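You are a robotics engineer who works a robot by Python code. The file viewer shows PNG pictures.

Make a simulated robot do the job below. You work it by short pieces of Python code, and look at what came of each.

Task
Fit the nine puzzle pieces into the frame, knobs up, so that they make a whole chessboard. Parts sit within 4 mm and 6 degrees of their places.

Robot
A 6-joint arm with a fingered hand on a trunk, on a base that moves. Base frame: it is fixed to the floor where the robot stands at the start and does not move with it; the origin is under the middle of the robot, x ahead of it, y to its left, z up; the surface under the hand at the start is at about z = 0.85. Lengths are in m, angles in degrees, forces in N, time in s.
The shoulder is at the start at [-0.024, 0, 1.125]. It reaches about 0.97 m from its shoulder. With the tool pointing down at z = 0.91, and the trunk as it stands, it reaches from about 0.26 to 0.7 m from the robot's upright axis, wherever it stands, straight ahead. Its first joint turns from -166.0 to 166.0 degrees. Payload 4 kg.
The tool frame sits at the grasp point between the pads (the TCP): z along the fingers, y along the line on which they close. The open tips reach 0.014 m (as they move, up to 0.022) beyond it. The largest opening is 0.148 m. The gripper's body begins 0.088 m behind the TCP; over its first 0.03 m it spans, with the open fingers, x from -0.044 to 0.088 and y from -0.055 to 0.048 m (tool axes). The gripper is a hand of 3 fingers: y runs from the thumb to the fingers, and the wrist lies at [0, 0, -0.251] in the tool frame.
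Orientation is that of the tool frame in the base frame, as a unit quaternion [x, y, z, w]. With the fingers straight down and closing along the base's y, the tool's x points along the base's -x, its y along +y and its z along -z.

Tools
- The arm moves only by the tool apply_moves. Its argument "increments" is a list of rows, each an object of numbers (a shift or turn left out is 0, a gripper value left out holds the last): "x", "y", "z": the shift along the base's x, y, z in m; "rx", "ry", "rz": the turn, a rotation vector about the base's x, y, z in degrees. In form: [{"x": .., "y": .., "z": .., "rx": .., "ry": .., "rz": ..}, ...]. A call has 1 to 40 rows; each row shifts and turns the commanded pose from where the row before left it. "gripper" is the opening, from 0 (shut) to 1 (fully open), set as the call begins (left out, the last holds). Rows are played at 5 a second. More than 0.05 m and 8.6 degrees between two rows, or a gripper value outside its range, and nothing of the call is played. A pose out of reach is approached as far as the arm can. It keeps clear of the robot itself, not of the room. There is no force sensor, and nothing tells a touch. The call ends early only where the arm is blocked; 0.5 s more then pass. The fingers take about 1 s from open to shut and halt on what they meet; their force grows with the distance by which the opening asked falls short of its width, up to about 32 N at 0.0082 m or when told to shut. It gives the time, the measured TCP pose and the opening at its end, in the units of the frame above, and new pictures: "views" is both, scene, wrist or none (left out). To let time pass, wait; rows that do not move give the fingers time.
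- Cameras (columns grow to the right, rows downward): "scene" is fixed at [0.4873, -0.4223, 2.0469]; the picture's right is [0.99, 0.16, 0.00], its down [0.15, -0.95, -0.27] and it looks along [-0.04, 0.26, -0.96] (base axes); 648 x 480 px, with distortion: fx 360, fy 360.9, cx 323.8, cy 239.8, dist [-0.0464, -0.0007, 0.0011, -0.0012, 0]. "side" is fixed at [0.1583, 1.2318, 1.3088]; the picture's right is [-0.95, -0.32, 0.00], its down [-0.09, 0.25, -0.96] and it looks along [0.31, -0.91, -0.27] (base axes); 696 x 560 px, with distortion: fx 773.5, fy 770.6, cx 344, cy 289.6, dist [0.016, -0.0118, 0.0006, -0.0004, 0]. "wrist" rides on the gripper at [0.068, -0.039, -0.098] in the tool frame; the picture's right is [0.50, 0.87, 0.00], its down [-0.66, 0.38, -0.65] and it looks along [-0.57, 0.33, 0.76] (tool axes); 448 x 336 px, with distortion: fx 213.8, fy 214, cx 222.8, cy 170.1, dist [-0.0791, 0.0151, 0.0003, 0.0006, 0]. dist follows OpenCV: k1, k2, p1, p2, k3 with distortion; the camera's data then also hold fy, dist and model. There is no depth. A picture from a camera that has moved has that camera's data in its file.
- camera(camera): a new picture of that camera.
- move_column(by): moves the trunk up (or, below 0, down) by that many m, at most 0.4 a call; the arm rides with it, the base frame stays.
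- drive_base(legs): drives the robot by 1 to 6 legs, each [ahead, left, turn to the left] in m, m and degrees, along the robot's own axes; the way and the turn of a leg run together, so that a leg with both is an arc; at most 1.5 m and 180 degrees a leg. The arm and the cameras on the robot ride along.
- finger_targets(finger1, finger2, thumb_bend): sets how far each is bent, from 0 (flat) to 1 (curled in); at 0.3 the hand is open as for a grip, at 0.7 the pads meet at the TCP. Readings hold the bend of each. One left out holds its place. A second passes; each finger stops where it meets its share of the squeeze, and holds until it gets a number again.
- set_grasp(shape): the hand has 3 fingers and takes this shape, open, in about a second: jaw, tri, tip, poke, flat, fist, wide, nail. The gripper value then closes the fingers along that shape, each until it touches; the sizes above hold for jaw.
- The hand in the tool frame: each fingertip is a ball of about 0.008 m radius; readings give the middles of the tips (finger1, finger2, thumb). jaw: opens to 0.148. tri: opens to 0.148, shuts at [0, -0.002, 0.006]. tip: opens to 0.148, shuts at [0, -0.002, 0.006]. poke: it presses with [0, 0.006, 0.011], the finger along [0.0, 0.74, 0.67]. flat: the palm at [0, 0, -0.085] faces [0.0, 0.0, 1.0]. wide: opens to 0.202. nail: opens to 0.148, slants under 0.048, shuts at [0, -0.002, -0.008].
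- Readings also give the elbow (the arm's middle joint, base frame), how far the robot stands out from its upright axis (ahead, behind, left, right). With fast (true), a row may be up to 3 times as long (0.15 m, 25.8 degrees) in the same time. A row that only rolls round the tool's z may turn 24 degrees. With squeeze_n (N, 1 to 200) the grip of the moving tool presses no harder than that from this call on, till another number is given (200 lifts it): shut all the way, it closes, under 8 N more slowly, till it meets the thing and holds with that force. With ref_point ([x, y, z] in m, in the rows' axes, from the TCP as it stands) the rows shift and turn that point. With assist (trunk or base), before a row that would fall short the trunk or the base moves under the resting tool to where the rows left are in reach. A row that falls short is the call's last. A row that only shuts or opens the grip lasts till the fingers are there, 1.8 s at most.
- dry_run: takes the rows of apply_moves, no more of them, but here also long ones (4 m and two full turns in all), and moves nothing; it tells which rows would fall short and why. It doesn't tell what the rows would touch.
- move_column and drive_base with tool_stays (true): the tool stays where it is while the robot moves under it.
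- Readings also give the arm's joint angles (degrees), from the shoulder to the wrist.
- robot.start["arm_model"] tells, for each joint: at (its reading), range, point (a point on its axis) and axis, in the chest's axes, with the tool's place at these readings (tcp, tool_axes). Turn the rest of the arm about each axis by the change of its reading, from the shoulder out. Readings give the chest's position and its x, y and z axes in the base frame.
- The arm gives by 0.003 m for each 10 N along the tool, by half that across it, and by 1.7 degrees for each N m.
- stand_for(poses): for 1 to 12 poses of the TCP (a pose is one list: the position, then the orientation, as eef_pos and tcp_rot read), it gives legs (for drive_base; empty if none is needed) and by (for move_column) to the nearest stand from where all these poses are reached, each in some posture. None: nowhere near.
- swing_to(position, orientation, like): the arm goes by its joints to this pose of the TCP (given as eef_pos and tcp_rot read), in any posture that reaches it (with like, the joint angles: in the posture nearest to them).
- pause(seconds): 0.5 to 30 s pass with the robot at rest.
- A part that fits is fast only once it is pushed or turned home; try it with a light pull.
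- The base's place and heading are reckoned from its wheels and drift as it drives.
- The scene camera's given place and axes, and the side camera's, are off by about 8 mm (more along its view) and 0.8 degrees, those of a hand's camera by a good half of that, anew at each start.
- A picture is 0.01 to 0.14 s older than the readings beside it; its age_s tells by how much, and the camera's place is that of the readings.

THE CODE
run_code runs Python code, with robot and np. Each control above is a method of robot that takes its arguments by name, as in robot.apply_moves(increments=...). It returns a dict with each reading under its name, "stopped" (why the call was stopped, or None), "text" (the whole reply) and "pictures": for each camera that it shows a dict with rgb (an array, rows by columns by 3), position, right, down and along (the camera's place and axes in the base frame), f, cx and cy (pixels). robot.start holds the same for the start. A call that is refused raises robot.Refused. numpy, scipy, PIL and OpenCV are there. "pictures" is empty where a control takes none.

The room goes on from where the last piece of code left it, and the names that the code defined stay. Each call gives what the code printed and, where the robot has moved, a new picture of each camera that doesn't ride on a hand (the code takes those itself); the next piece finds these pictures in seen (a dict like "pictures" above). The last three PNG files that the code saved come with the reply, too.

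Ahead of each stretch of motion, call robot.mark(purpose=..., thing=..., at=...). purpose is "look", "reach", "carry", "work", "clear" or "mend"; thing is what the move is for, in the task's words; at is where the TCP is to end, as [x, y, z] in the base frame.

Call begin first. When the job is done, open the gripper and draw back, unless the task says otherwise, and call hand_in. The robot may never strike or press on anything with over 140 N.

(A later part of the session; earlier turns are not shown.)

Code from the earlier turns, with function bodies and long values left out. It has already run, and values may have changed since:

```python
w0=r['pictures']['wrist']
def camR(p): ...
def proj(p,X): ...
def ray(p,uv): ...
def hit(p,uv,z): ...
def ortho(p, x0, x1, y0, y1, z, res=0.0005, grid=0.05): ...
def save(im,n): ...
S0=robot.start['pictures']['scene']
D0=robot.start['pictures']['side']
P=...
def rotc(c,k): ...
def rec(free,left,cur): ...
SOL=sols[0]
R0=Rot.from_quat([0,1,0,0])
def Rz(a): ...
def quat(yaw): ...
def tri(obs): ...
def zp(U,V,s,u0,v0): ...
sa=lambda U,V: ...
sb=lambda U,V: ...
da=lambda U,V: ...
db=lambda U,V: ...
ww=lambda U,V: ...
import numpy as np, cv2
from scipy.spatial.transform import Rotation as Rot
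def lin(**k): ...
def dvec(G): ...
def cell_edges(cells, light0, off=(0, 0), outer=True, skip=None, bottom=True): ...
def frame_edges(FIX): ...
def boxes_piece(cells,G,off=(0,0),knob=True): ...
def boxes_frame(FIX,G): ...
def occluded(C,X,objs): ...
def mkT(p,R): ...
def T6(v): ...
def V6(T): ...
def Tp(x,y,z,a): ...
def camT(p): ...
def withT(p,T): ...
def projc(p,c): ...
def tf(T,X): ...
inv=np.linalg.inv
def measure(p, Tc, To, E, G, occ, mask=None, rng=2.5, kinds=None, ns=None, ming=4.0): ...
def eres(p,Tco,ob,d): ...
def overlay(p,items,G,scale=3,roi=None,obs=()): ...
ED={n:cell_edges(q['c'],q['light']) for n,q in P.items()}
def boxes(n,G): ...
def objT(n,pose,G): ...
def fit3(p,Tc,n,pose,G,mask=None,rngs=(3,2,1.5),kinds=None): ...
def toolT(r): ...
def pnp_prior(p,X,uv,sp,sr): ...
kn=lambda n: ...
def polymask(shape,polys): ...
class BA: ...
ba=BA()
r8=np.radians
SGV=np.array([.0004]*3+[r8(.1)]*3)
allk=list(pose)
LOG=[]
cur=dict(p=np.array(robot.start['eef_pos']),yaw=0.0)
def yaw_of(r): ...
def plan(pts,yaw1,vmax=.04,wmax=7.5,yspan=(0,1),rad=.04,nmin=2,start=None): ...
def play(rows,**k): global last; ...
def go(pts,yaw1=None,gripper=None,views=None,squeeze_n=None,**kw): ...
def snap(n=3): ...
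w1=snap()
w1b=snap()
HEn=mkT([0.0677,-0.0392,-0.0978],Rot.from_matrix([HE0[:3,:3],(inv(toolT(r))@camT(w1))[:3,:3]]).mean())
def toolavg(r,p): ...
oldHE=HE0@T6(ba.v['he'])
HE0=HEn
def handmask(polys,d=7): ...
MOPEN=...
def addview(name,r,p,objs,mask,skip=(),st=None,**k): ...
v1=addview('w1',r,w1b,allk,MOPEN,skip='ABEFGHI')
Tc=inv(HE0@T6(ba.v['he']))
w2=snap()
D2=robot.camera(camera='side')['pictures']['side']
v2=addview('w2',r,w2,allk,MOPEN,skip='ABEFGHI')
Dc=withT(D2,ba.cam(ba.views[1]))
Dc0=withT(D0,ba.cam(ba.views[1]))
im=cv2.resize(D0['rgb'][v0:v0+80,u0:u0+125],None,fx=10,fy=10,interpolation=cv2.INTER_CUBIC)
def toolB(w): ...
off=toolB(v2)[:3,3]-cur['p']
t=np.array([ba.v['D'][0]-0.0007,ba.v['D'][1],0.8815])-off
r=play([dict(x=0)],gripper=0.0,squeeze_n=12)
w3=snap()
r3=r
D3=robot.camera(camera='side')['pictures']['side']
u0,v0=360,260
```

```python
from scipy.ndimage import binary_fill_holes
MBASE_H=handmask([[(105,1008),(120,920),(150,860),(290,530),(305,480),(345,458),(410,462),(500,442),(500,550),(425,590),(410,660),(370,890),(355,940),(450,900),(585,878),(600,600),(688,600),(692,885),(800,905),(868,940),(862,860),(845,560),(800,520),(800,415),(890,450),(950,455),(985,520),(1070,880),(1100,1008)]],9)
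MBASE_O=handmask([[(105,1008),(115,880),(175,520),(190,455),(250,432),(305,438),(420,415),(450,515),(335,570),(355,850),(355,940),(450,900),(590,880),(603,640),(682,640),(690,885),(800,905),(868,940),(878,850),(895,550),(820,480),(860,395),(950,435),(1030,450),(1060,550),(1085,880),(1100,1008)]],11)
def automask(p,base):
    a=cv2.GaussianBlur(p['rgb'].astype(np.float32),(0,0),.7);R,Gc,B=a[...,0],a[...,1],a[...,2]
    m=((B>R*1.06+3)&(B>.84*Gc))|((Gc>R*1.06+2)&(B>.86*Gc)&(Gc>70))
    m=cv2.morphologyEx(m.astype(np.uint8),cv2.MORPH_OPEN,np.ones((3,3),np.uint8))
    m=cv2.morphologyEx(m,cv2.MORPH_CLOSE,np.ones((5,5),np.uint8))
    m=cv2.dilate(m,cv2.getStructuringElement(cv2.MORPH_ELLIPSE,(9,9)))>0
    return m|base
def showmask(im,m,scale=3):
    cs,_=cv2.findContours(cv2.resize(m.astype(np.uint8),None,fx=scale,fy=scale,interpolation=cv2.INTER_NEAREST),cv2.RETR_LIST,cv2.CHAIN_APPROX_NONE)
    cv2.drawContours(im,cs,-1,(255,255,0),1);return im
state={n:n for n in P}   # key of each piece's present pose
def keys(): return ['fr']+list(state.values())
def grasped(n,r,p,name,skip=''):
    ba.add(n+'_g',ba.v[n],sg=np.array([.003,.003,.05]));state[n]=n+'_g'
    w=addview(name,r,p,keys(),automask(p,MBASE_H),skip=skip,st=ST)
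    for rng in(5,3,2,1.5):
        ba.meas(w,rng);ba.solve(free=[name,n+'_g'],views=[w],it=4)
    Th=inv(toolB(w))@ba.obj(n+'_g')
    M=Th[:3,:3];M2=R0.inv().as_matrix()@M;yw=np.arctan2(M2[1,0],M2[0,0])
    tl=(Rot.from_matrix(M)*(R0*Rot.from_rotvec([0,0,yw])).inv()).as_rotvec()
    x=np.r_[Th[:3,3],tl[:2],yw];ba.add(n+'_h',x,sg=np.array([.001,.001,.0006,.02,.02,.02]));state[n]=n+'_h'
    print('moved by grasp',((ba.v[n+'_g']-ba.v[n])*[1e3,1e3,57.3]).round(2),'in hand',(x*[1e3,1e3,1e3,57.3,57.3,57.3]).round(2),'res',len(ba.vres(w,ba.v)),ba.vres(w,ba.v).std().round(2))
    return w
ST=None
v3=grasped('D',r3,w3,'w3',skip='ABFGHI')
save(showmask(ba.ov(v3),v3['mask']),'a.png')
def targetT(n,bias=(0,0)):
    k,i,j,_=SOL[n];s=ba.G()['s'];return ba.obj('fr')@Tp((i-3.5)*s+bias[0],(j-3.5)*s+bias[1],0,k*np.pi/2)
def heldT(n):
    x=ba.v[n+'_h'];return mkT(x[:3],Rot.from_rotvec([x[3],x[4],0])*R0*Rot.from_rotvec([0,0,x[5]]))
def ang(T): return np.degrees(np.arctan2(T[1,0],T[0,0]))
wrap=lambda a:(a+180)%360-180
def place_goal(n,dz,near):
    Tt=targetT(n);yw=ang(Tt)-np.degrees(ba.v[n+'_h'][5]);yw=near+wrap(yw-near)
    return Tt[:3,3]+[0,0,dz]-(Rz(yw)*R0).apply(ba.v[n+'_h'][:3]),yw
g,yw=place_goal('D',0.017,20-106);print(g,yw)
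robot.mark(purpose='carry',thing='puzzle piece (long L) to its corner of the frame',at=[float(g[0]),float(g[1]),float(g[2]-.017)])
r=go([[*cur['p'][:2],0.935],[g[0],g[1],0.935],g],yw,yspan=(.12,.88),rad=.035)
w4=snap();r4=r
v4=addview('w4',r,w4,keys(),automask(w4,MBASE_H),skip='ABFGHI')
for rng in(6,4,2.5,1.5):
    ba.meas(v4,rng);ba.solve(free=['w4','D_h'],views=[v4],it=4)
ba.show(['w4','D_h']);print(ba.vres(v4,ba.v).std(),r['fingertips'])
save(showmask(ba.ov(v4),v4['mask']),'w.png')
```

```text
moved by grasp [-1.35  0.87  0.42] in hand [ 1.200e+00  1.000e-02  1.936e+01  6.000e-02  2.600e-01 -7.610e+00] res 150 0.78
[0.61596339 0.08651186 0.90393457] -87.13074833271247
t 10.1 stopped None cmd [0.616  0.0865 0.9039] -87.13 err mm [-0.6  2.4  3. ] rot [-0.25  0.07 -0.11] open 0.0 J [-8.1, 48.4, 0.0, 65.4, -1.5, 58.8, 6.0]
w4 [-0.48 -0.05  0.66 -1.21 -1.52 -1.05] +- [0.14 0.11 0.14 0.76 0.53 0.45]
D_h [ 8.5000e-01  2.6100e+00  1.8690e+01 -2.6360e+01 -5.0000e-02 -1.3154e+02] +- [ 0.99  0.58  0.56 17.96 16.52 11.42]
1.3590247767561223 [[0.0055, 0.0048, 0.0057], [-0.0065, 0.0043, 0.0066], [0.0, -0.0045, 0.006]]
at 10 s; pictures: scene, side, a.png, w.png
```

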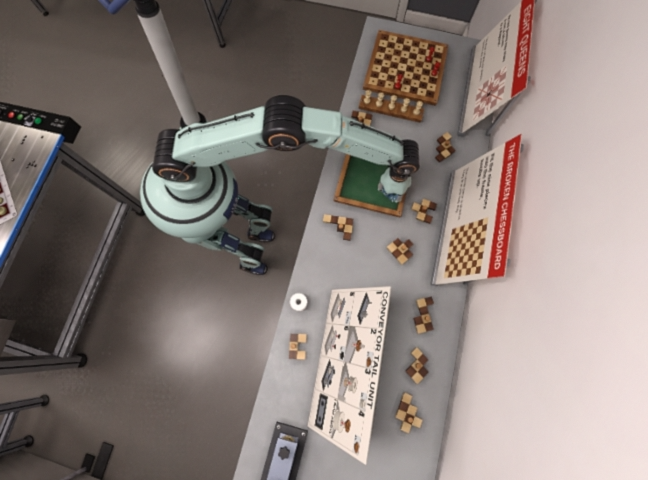

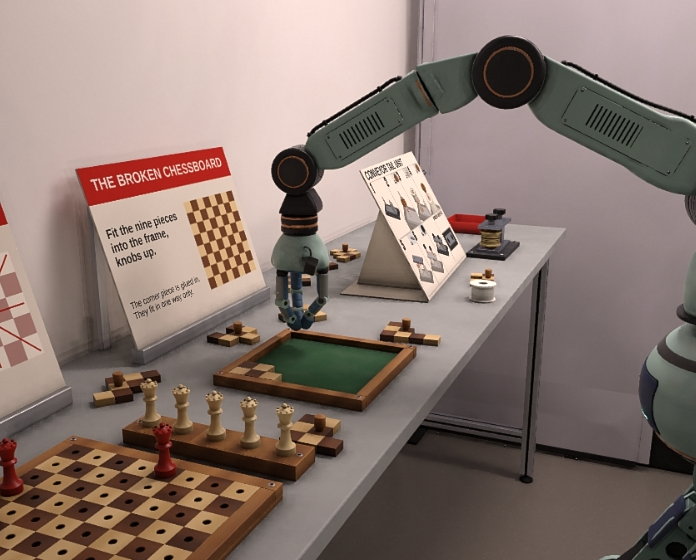

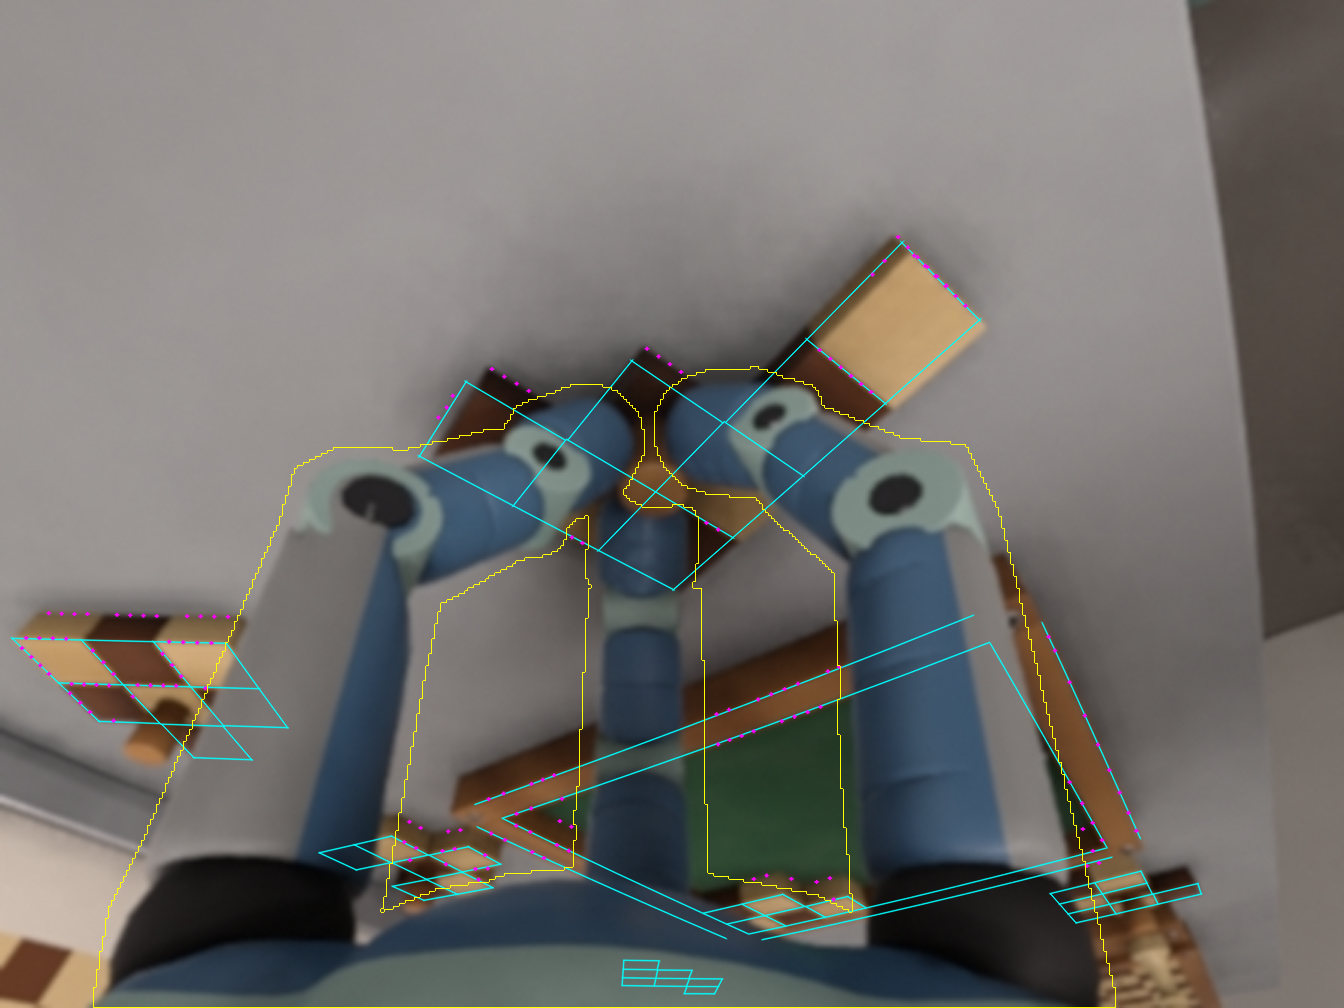

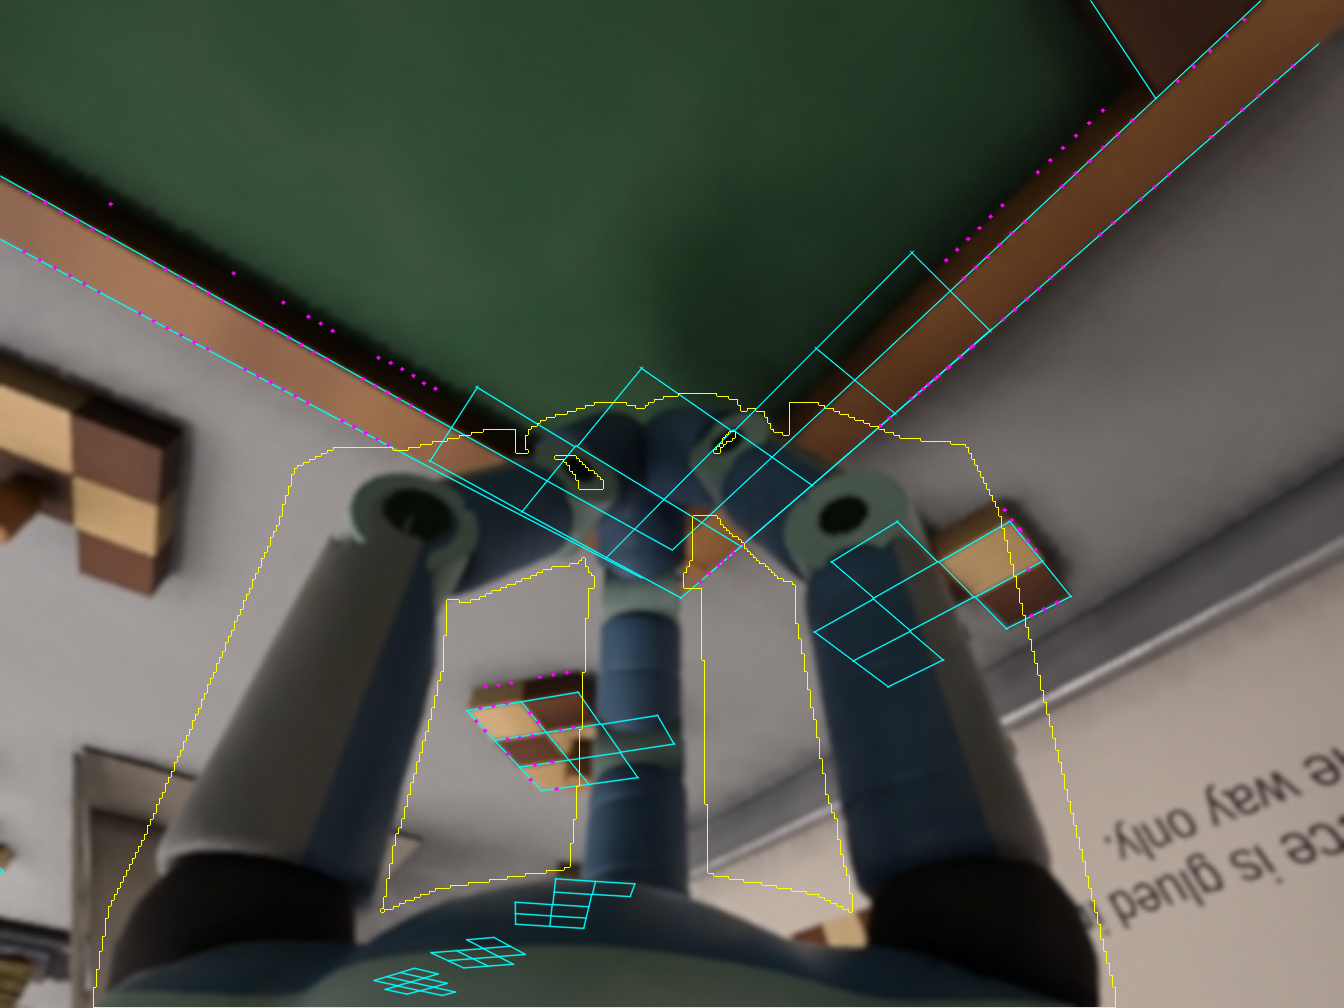

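```python
Sn=robot.camera(camera='scene')['pictures']['scene'];Dn=robot.camera(camera='side')['pictures']['side']
save(ortho(withT(Sn,ba.cam(ba.views[0])),0.38,0.6,-0.14,0.06,0.861,0.0003),'a.png')
ba.add('D_2',[0.476,-0.047,r8(3)],sg=np.array([.02,.02,.3]));state['D']='D_2'
del ba.v['D_h'],ba.prior['D_h']
v3['skip'].append('D_g');v3['objs']=[k if k!='D_h' else 'D_g' for k in v3['objs']]
v4['objs']=keys();v4['skip']=list('ABFGHI')
vs=dict(p=Sn,cam='scene',T0=camT(S0),objs=['D_2'])
for rng in(3,2,1.5):
    ba.meas(vs,rng);ba.solve(free=['D_2'],views=[vs])
ba.show(['D_2']);ba.views.append(vs)
for rng in(4,2.5):
    ba.meas(v4,rng);ba.solve(free=['w4','D_2'],views=[v4,vs],it=4)
SGV=np.array([.0005]*3+[r8(.1)]*3)
for rng in(2,1.5):
    for w in ba.views: ba.meas(w,rng)
    ba.solve(it=4)
ba.show(ba.v)
print([ (len(ba.vres(w,ba.v)),ba.vres(w,ba.v).std().round(2)) for w in ba.views])
save(showmask(ba.ov(v4),v4['mask']),'w.png');save(ba.ov(vs,10,(310,200,380,260)),'b.png')
```

```text
D_2 [469.29 -46.14  19.7 ] +- [0.25 0.26 7.22]
s [25.97] +- [0.04]
c [0.51] +- [0.04]
h [11.59] +- [0.12]
a [104.1] +- [0.16]
b [119.65] +- [0.18]
zf [0.24] +- [0.08]
z0 [850.41] +- [3.06]
fl [5.57] +- [0.08]
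A [473.62 381.45 -79.45] +- [0.96 0.75 4.73]
B [801.45 338.26 801.49] +- [0.91 0.82 4.67]
C [ 742.26   69.72 -207.86] +- [0.47 0.48 4.41]
D [477.93 -59.39 205.02] +- [0.34 0.38 2.25]
E [687.85 -81.71 862.2 ] +- [0.36 0.39 3.39]
F [ 790.18 -299.46  411.43] +- [0.72 0.63 3.98]
G [ 777.34 -447.02  916.37] +- [0.99 0.78 7.34]
H [ 771.69 -603.87 -226.78] +- [1.28 0.96 6.24]
I [ 386.62 -456.51  132.55] +- [0.92 0.79 4.69]
fr [556.59 158.36 -81.94] +- [0.52 0.43 2.15]
scene [  0.46   0.77   8.27   0.32 -11.91 -14.13] +- [2.33 1.66 3.35 1.13 1.85 2.04]
side [ 3.97  6.68  9.19 -2.41  4.86 -0.07] +- [2.82 2.95 2.31 0.24 2.02 0.62]
he [ 5.79  1.23 -7.63  2.6   6.43  2.62] +- [0.53 2.02 2.33 0.84 1.55 1.77]
w0 [-0.3   0.43 -0.61 -1.86 -0.98  0.65] +- [0.34 0.35 0.35 0.93 0.97 0.88]
bias_scene [139.73  35.73  62.78  89.01   7.98  67.05] +- [19.77 38.   50.94 45.4  49.02 87.6 ]
bias_side [  37.34  118.41  136.32 -107.05 -142.67  -41.47] +- [22.01 40.14 51.23 54.19 78.76 70.01]
bias_wrist [ 196.59  221.47  141.8  -145.16 -227.02  247.58] +- [15.15 36.2  50.62 46.2  62.74 47.9 ]
w1 [ 0.42  0.54  0.51 -1.    1.61 -0.41] +- [0.23 0.24 0.25 1.01 0.99 0.9 ]
w2 [-0.6  -0.22 -0.62  2.32  0.87 -0.41] +- [0.23 0.24 0.23 0.93 0.9  0.88]
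D_g [477.71 -60.12 203.74] +- [ 3.  3. 50.]
w3 [ 0.54 -0.62 -0.09  1.56  1.08  0.74] +- [0.26 0.26 0.25 0.92 0.98 0.98]
w4 [-0.01 -0.03  0.77 -1.09 -2.3  -0.54] +- [0.4  0.4  0.24 1.03 1.01 0.93]
D_2 [469.58 -45.8   31.56] +- [0.39 0.42 3.29]
[(291, np.float64(0.6)), (304, np.float64(0.91)), (191, np.float64(0.87)), (143, np.float64(0.64)), (166, np.float64(0.82)), (114, np.float64(0.65)), (224, np.float64(1.07)), (21, np.float64(0.73))]
at 10 s; pictures: a.png, w.png, b.png
```

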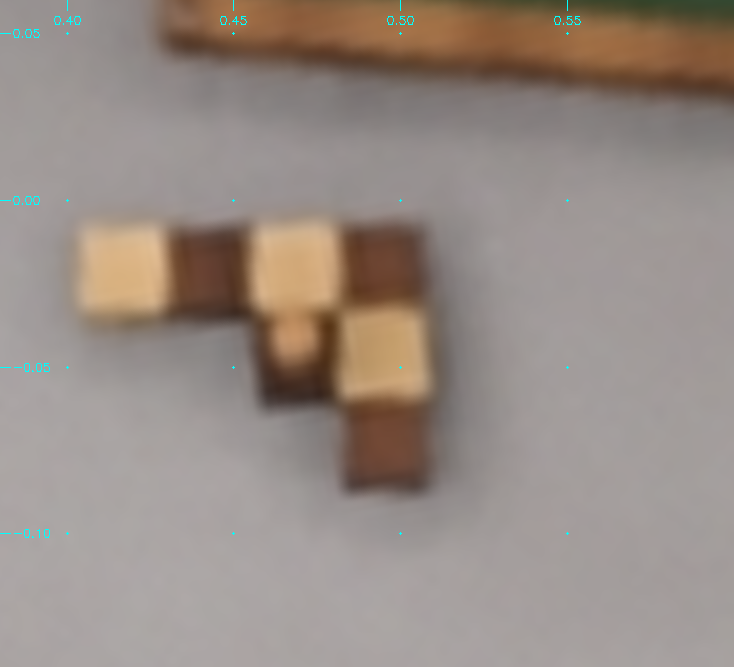

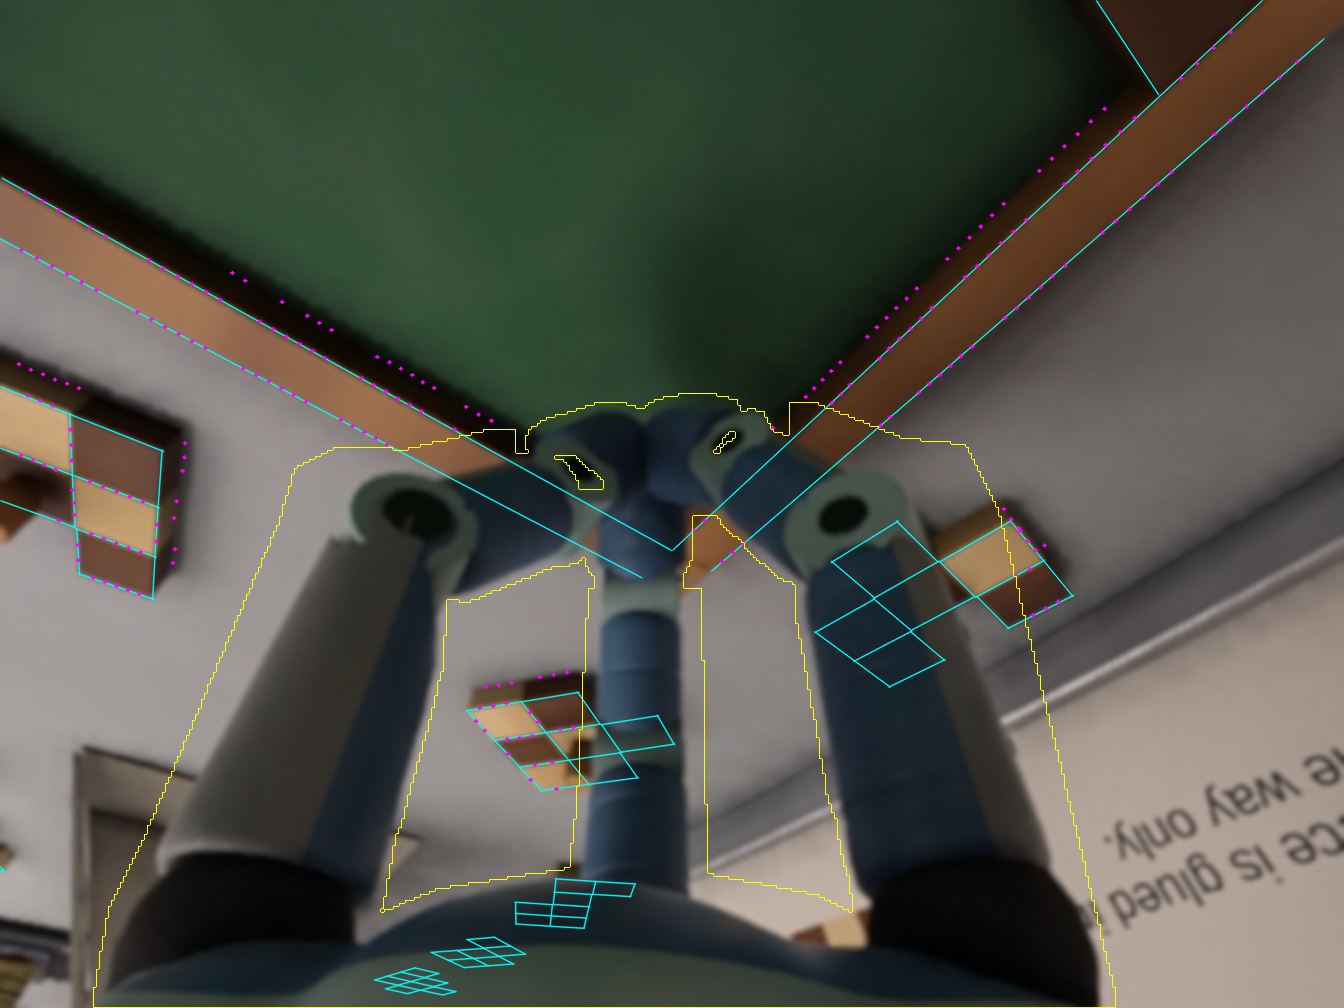

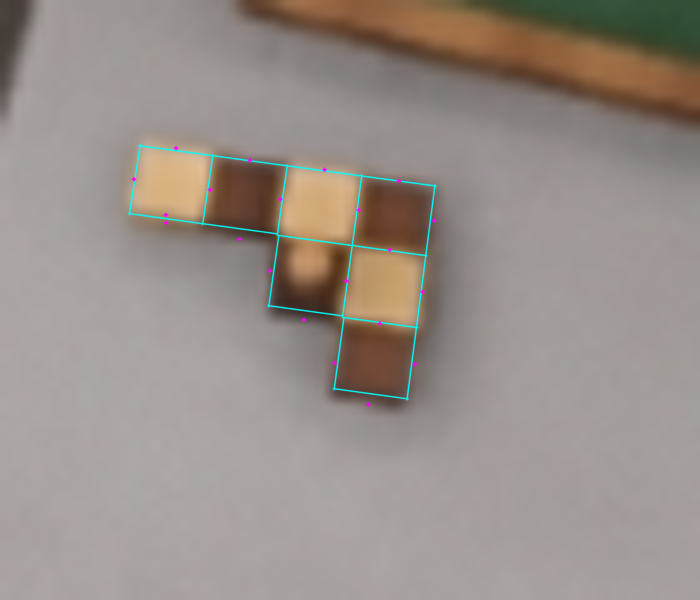

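```python
for w,i in((v1,0),(v2,1),(v3,3),(v4,4)):
    T=toolB(w);c=LOG[i][0]
    print(w['name'],((T[:3,3]-c['p'])*1e3).round(2),(Rot.from_matrix(T[:3,:3])*(Rz(c['yaw'])*R0).inv()).as_rotvec(degrees=True).round(2),LOG[i][1]['chest position'])
t=np.array([*ba.v['D_2'][:2],0.915])
robot.mark(purpose='mend',thing='puzzle piece (long L) that slipped out, by its knob',at=[float(t[0]),float(t[1]),0.881])
r=go([[*(cur['p'][:2]+[-.02,-.02]),0.94],[t[0]+.01,t[1]+.01,0.94],t],-100,gripper=0.25,squeeze_n=200,rad=.04)
w5=snap()
v5=addview('w5',r,w5,keys(),automask(w5,MBASE_O),skip='ABC')
for rng in(5,3,2,1.5):
    ba.meas(v5,rng);ba.solve(free=['w5','D_2','he','I'],it=3)
ba.show(['w5','D_2','he']);print(ba.vres(v5,ba.v).std())
print((toolB(v5)[:3,3]-cur['p'])*1e3)
save(showmask(ba.ov(v5),v5['mask']),'w.png')
```

```text
w1 [-0.27 -0.78  3.27] [ 0.22  0.02 -0.19] [-0.0537, -0.0005, 1.1292]
w2 [ 0.52 -1.85  1.5 ] [ 0.12 -0.08 -0.2 ] [-0.0535, -0.0004, 1.1292]
w3 [ 0.91 -0.69  1.07] [ 0.12 -0.18 -0.31] [-0.0535, -0.0004, 1.1292]
w4 [-0.96  2.71  1.78] [-0.39 -0.01 -0.11] [-0.0537, -0.0005, 1.1292]
t 12.1 stopped None cmd [ 0.4696 -0.0458  0.915 ] -100.0 err mm [0.9 0.8 1.3] rot [ 0.1   0.24 -0.23] open 0.038 J [5.3, 27.8, 0.0, 104.9, 1.3, 39.9, 4.0]
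w5 [ 1.93  0.35 -0.73 -0.04  1.28 -0.99] +- [0.07 0.07 0.09 0.51 0.83 0.4 ]
D_2 [469.55 -45.67  27.4 ] +- [0.06 0.06 0.97]
he [ 5.79  1.23 -7.64  2.61  6.45  2.68] +- [0.05 0.03 0.04 0.11 0.16 0.13]
1.355110348501133
[1.76885954 3.30333528 1.18185165]
at 12 s; pictures: scene, side, w.png
```

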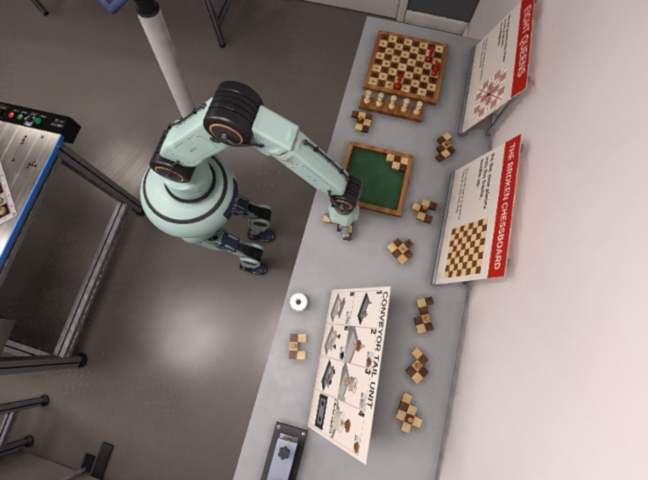

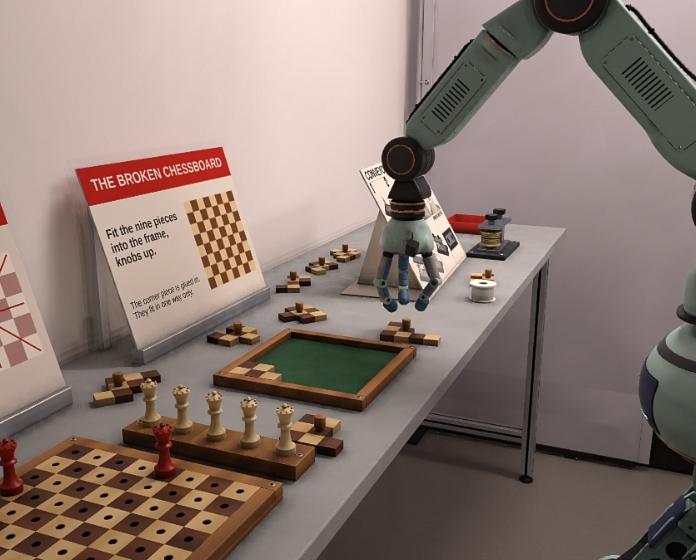

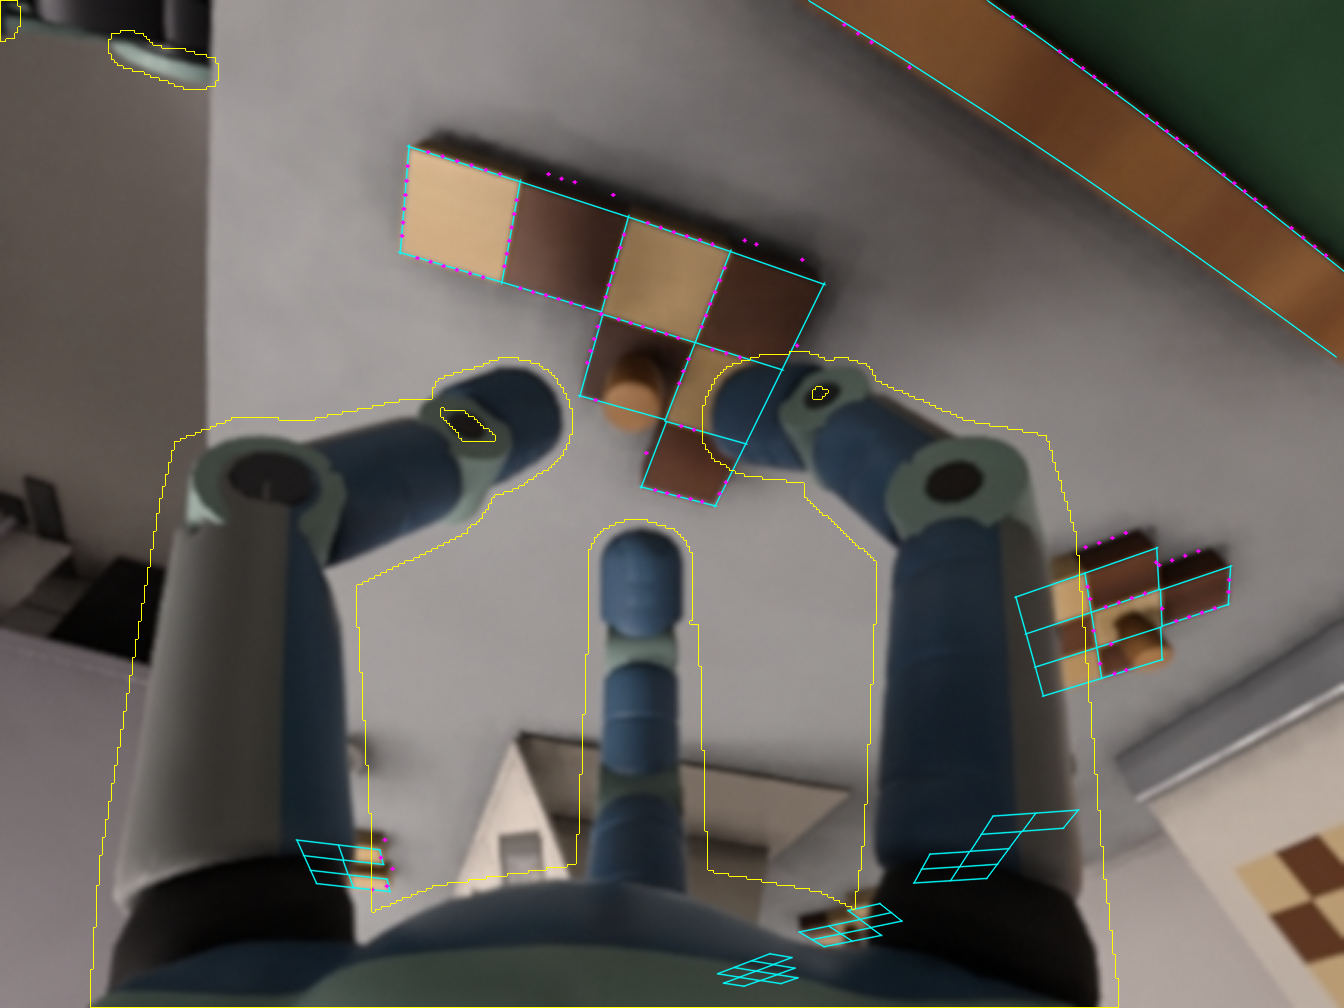

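```python
ED['fr']=[e for e in ED['fr'] if e[2]!='ffloor']
ba.prior['s']=(np.array([.026]),np.array([2e-5]))
SGV=np.array([.0007]*3+[r8(.1)]*3)
for k in ba.v:
    if k[0]=='w' and k[1:].isdigit(): ba.prior[k]=(np.zeros(6),SGV)
v5['skip']=list('ABCFGHI')
for rng in(2,1.5):
    for w in ba.views: ba.meas(w,rng)
    ba.solve(it=4)
ba.show([k for k in ba.v if k not in P])
print([ (len(ba.vres(w,ba.v)),float(ba.vres(w,ba.v).std().round(2))) for w in ba.views])
for w,i in((v1,0),(v2,1),(v3,3),(v4,4),(v5,5)):
    T=toolB(w);c=LOG[i][0]
    print(w['name'],((T[:3,3]-c['p'])*1e3).round(2),(Rot.from_matrix(T[:3,:3])*(Rz(c['yaw'])*R0).inv()).as_rotvec(degrees=True).round(2),'eef',((LOG[i][1]['eef_pos']-c['p'])*1e3).round(1),'cam',(((camT(w['p'])@inv(HEn))[:3,3]-c['p'])*1e3).round(1))
```

```text
s [26.] +- [0.02]
c [0.42] +- [0.04]
h [11.14] +- [0.12]
a [104.44] +- [0.12]
b [119.97] +- [0.13]
zf [-0.2] +- [0.08]
z0 [850.58] +- [3.06]
fl [5.95] +- [0.09]
fr [556.15 158.41 -81.62] +- [0.62 0.45 2.35]
scene [ -0.29   1.36   5.29   0.45 -12.02 -13.74] +- [2.36 1.66 3.18 1.13 1.88 2.26]
side [ 4.11  6.68  6.04 -2.42  5.14  0.18] +- [3.1  2.96 1.71 0.24 2.23 0.69]
he [ 5.71  0.51 -8.63  2.1   6.95  2.86] +- [0.52 2.01 2.33 0.8  1.66 1.89]
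w0 [-0.13  0.16 -1.16 -1.48 -0.26  1.07] +- [0.44 0.48 0.44 0.89 0.97 0.84]
bias_scene [138.04  25.51  49.25  78.3   -9.31 103.44] +- [19.77 37.72 50.3  44.74 54.61 87.33]
bias_side [ 34.42  76.82 114.76 -91.26 -39.58  33.94] +- [21.69 39.91 50.26 54.09 86.97 70.82]
bias_wrist [ 162.94  234.79   56.1  -190.38 -145.21  322.2 ] +- [13.47 34.95 47.53 41.53 61.86 48.19]
w1 [ 0.47  0.67  0.73 -1.    1.14 -0.29] +- [0.37 0.39 0.34 0.99 0.99 0.86]
w2 [-0.6  -0.09 -0.34  1.91  0.94 -0.31] +- [0.37 0.38 0.32 0.89 0.88 0.84]
D_g [477.71 -60.12 203.74] +- [ 3.  3. 50.]
w3 [ 0.45 -0.59  0.28  1.38  1.03  0.1 ] +- [0.39 0.41 0.32 0.88 0.96 0.95]
w4 [-0.76 -0.04  0.85 -1.13 -1.69 -0.78] +- [0.53 0.5  0.32 0.91 0.99 0.86]
D_2 [468.79 -46.01  26.2 ] +- [0.4  0.41 2.54]
w5 [ 0.78  0.13 -0.48  0.18 -0.9   0.21] +- [0.53 0.54 0.31 0.93 1.47 0.89]
[(272, 0.58), (284, 0.92), (183, 0.95), (142, 0.69), (163, 0.81), (112, 0.68), (186, 0.97), (21, 0.64), (138, 1.22)]
w1 [-0.36 -0.67  3.05] [ 0.23 -0.01 -0.2 ] eef [ 0.5 -0.8  3.8] cam [ 0.1 -1.5  3.8]
w2 [ 0.48 -1.73  1.21] [ 0.14 -0.06 -0.21] eef [-0.3 -2.6  0.9] cam [ 0.1 -1.1  0.9]
w3 [ 0.99 -0.63  0.7 ] [ 0.14 -0.18 -0.28] eef [ 1.  -0.2  1.3] cam [1.4 0.4 0.6]
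w4 [-0.93  1.95  1.71] [-0.35 -0.01 -0.09] eef [-0.6  2.4  3. ] cam [-1.3  3.1  2.1]
w5 [1.34 2.21 0.92] [ 0.1   0.2  -0.26] eef [0.9 0.8 1.3] cam [ 1.2  2.1 -0.4]
at 12 s; pictures: none, as the robot has not moved
```

```python
off=toolB(v5)[:3,3]-cur['p']
t=np.array([*ba.v['D_2'][:2],0.8808])-off
r=go([t])
r=play([dict(x=0)],gripper=0.045)
def tipinfo(r):
    F=np.array(r['fingertips'])[:,:2];c=np.linalg.solve(2*(F[1:]-F[0]),(F[1:]**2).sum(1)-(F[0]**2).sum())
    print('tips r',(np.linalg.norm(F,axis=1)*1e3).round(1),'centre',(c*1e3).round(1),'R',round(np.linalg.norm(F[0]-c)*1e3,1),r['bend'])
tipinfo(r)
w6=snap();r6=r
def grasped(n,r,p,name,skip=''):
    old=state[n];ba.add(n+'_g',ba.v[old],sg=np.array([.003,.003,.05]));state[n]=n+'_g'
    w=addview(name,r,p,keys(),automask(p,MBASE_H),skip=skip,st=ST)
    w['objs'].remove(n+'_g')
    for rng in(4,2.5,1.5):
        ba.meas(w,rng);ba.solve(free=[name],views=[w],it=3)
    w['objs'].append(n+'_g')
    # knob starts out on the hand's axis
    ba.v[n+'_g'][:2]=(ba.v[n+'_g'][:2]+toolB(w)[:2,3])/2
    w['kinds']={n+'_g':['in','top']}
    for rng in(5,4,3,2,1.5):
        ba.meas(w,rng);ba.solve(free=[name,n+'_g'],views=[w],it=3)
    Th=inv(toolB(w))@ba.obj(n+'_g')
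    M=Th[:3,:3];M2=R0.inv().as_matrix()@M;yw=np.arctan2(M2[1,0],M2[0,0])
    tl=(Rot.from_matrix(M)*(R0*Rot.from_rotvec([0,0,yw])).inv()).as_rotvec()
    x=np.r_[Th[:3,3],tl[:2],yw];ba.add(n+'_h',x,sg=np.array([.001,.001,.0006,.02,.02,.02]));state[n]=n+'_h'
    np.set_printoptions(suppress=True)
    print('moved by grasp',((ba.v[n+'_g']-ba.v[old])*[1e3,1e3,57.3]).round(2),'in hand',(x*[1e3,1e3,1e3,57.3,57.3,57.3]).round(2),'res',len(ba.vres(w,ba.v)),ba.vres(w,ba.v).std().round(2),'tool err',((toolB(w)[:3,3]-cur['p'])*1e3).round(2))
    return w
v3['objs'].remove('D_g');v3['skip'].remove('D_g')
v6=grasped('D',r6,w6,'w6',skip='ABCFGHI')
save(showmask(ba.ov(v6),v6['mask']),'w.png')
```

```text
t 13.2 stopped None cmd [ 0.4674 -0.0482  0.8799] -100.0 err mm [1.2 1.1 1.2] rot [ 0.19  0.31 -0.14] open 0.038 J [5.5, 31.5, 0.0, 105.8, 1.4, 35.4, 3.5]
t 14.5 stopped None cmd [ 0.4674 -0.0482  0.8799] -100.0 err mm [1.5 1.3 0.9] rot [ 0.19  0.31 -0.14] open 0.0129 J [5.5, 31.6, 0.0, 105.7, 1.4, 35.4, 3.5]
tips r [12.6 11.7 12. ] centre [0.5 0.1] R 12.1 [0.68, 0.68, 0.67]
moved by grasp [-0.06 -0.28  2.39] in hand [ -0.16   0.48  16.79   0.01  -0.09 104.2 ] res 133 0.96 tool err [ 0.83  2.15 -1.36]
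at 14 s; pictures: scene, side, w.png
```

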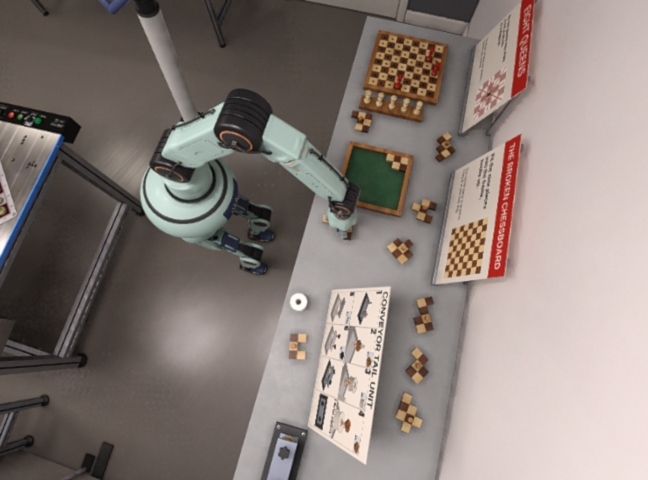

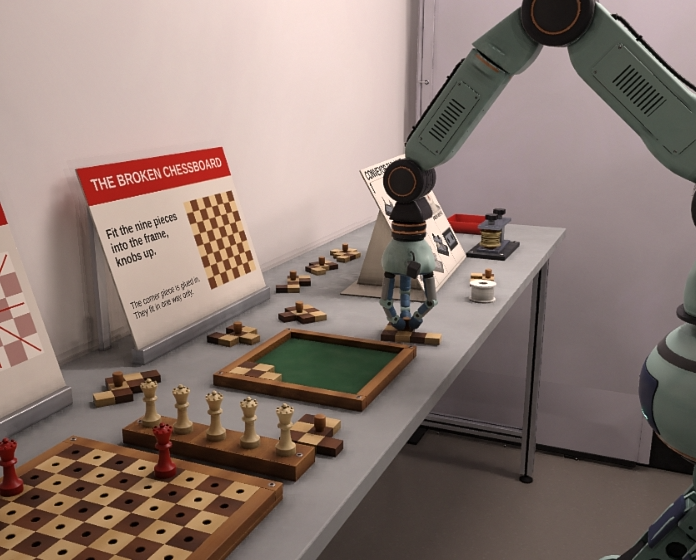

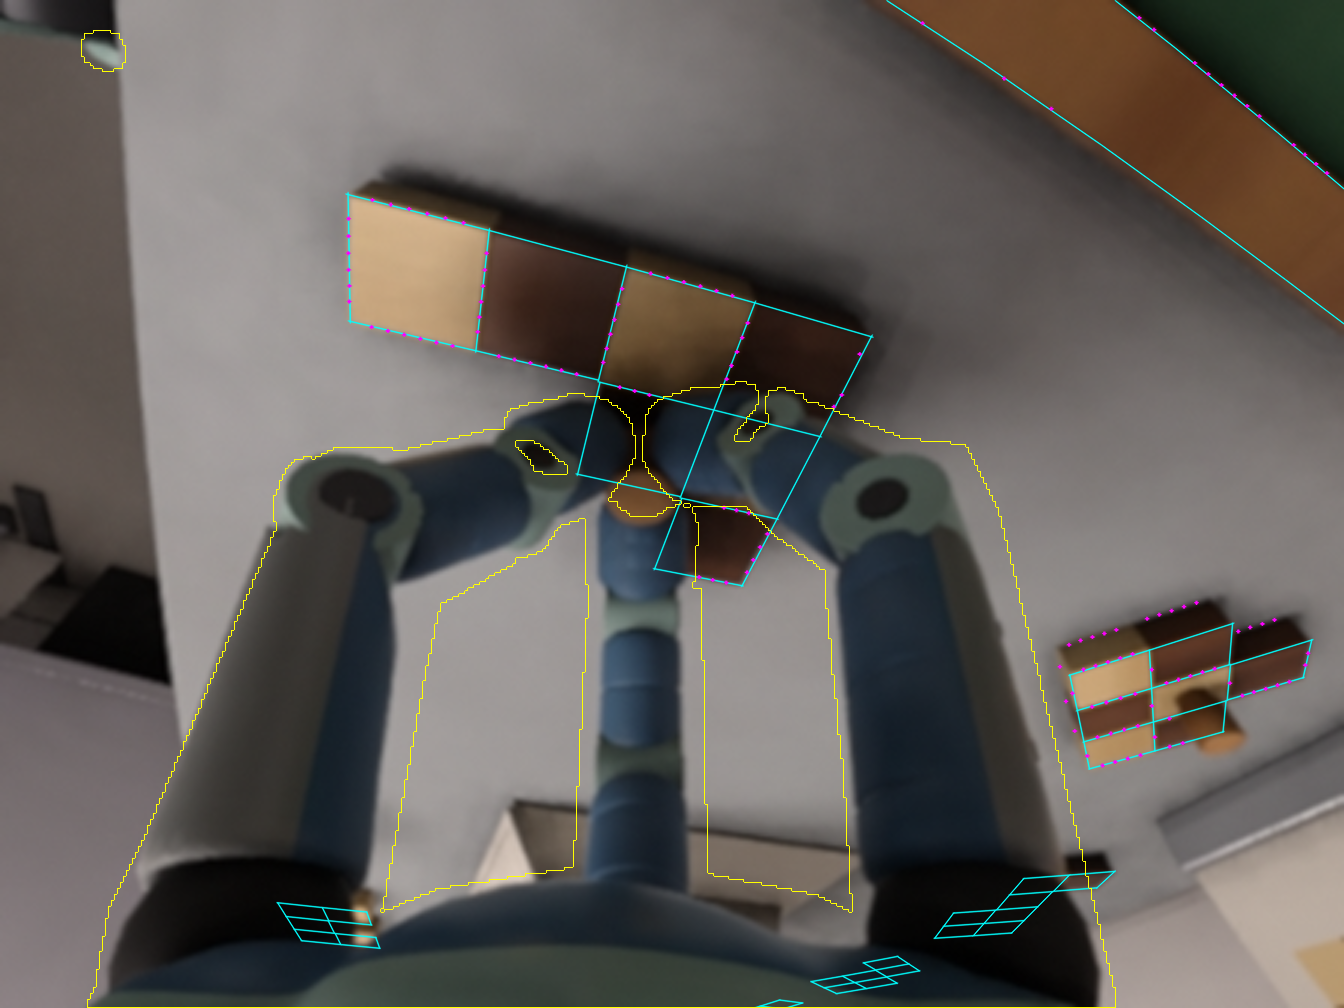

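```python
g,yw=place_goal('D',0.017,-100-98)
robot.mark(purpose='carry',thing='puzzle piece (long L) to its corner of the frame',at=[float(g[0]),float(g[1]),float(g[2]-.017)])
r=go([[*cur['p'][:2],0.905]]);tipinfo(r)
w7=snap()
NV=[7]
def heldview(n,r,p,skip='',free=(),rngs=(5,3,2,1.5)):
    name='w%d'%NV[0];NV[0]+=1
    w=addview(name,r,p,keys(),automask(p,MBASE_H),skip=skip,st=ST)
    for rng in rngs:
        ba.meas(w,rng);ba.solve(free=[name,n+'_h',*free],views=[w],it=3)
    x=ba.v[n+'_h'];U=np.array([1e3,1e3,1e3,57.3,57.3,57.3])
    print(name,'in hand',(x*U).round(2),'+-',(ba.sd[n+'_h']*U).round(2),'n',{k:len(o['q']) for k,o in w['obs'].items()},'res',ba.vres(w,ba.v).std().round(2),'tool err',((toolB(w)[:3,3]-cur['p'])*1e3).round(2),'view sd',(ba.sd[name]*U).round(2))
    return w
ba.prior['D_h']=(ba.v['D_h'].copy(),np.array([.001,.001,.002,.04,.04,.03]))
v7=heldview('D',r,w7,skip='ABCFGHI')
save(showmask(ba.ov(v7),v7['mask']),'a.png')
if r['opening']>0.0085 and len(v7['obs'].get('D_h',{'q':[]})['q'])>30:
    g,yw=place_goal('D',0.017,-100-98);print(g,yw)
    r=go([[*cur['p'][:2],0.93],[g[0],g[1],0.93],g],yw,yspan=(.03,.9),rad=.025);tipinfo(r)
    w8=snap();v8=heldview('D',r,w8,skip='FGHI')
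    save(showmask(ba.ov(v8),v8['mask']),'w.png')
```

```text
t 15.6 stopped None cmd [ 0.4674 -0.0482  0.905 ] -100.0 err mm [1.  2.3 1.4] rot [ 0.19  0.31 -0.14] open 0.0129 J [5.5, 28.6, 0.0, 105.5, 1.3, 38.6, 3.6]
tips r [12.6 11.7 12. ] centre [0.5 0.1] R 12.1 [0.68, 0.68, 0.67]
w7 in hand [ -0.33   0.45  16.87   0.82  -0.35 103.7 ] +- [0.06 0.03 0.08 0.12 0.17 0.07] n {'fr': 23, 'D_h': 65, 'E': 52} res 1.03 tool err [0.59 2.02 0.91] view sd [0.12 0.22 0.26 0.07 0.08 0.04]
[0.61608868 0.08866162 0.90154111] -198.37405524695254
t 19.1 stopped None cmd [0.6161 0.0887 0.9015] -198.37 err mm [0.6 0.8 1. ] rot [ 0.23 -0.04  0.2 ] open 0.0128 J [-8.0, 48.9, 0.0, 65.0, -1.1, 58.4, 116.6]
tips r [12.6 11.7 12. ] centre [0.5 0.1] R 12.1 [0.68, 0.68, 0.67]
w8 in hand [  0.33   0.64  16.11   1.33  -0.58 103.82] +- [0.06 0.03 0.09 0.12 0.21 0.07] n {'fr': 141, 'C': 1, 'D_h': 57, 'E': 35} res 1.55 tool err [1.53 1.18 0.33] view sd [0.03 0.07 0.03 0.03 0.02 0.02]
at 19 s; pictures: scene, side, a.png, w.png
```

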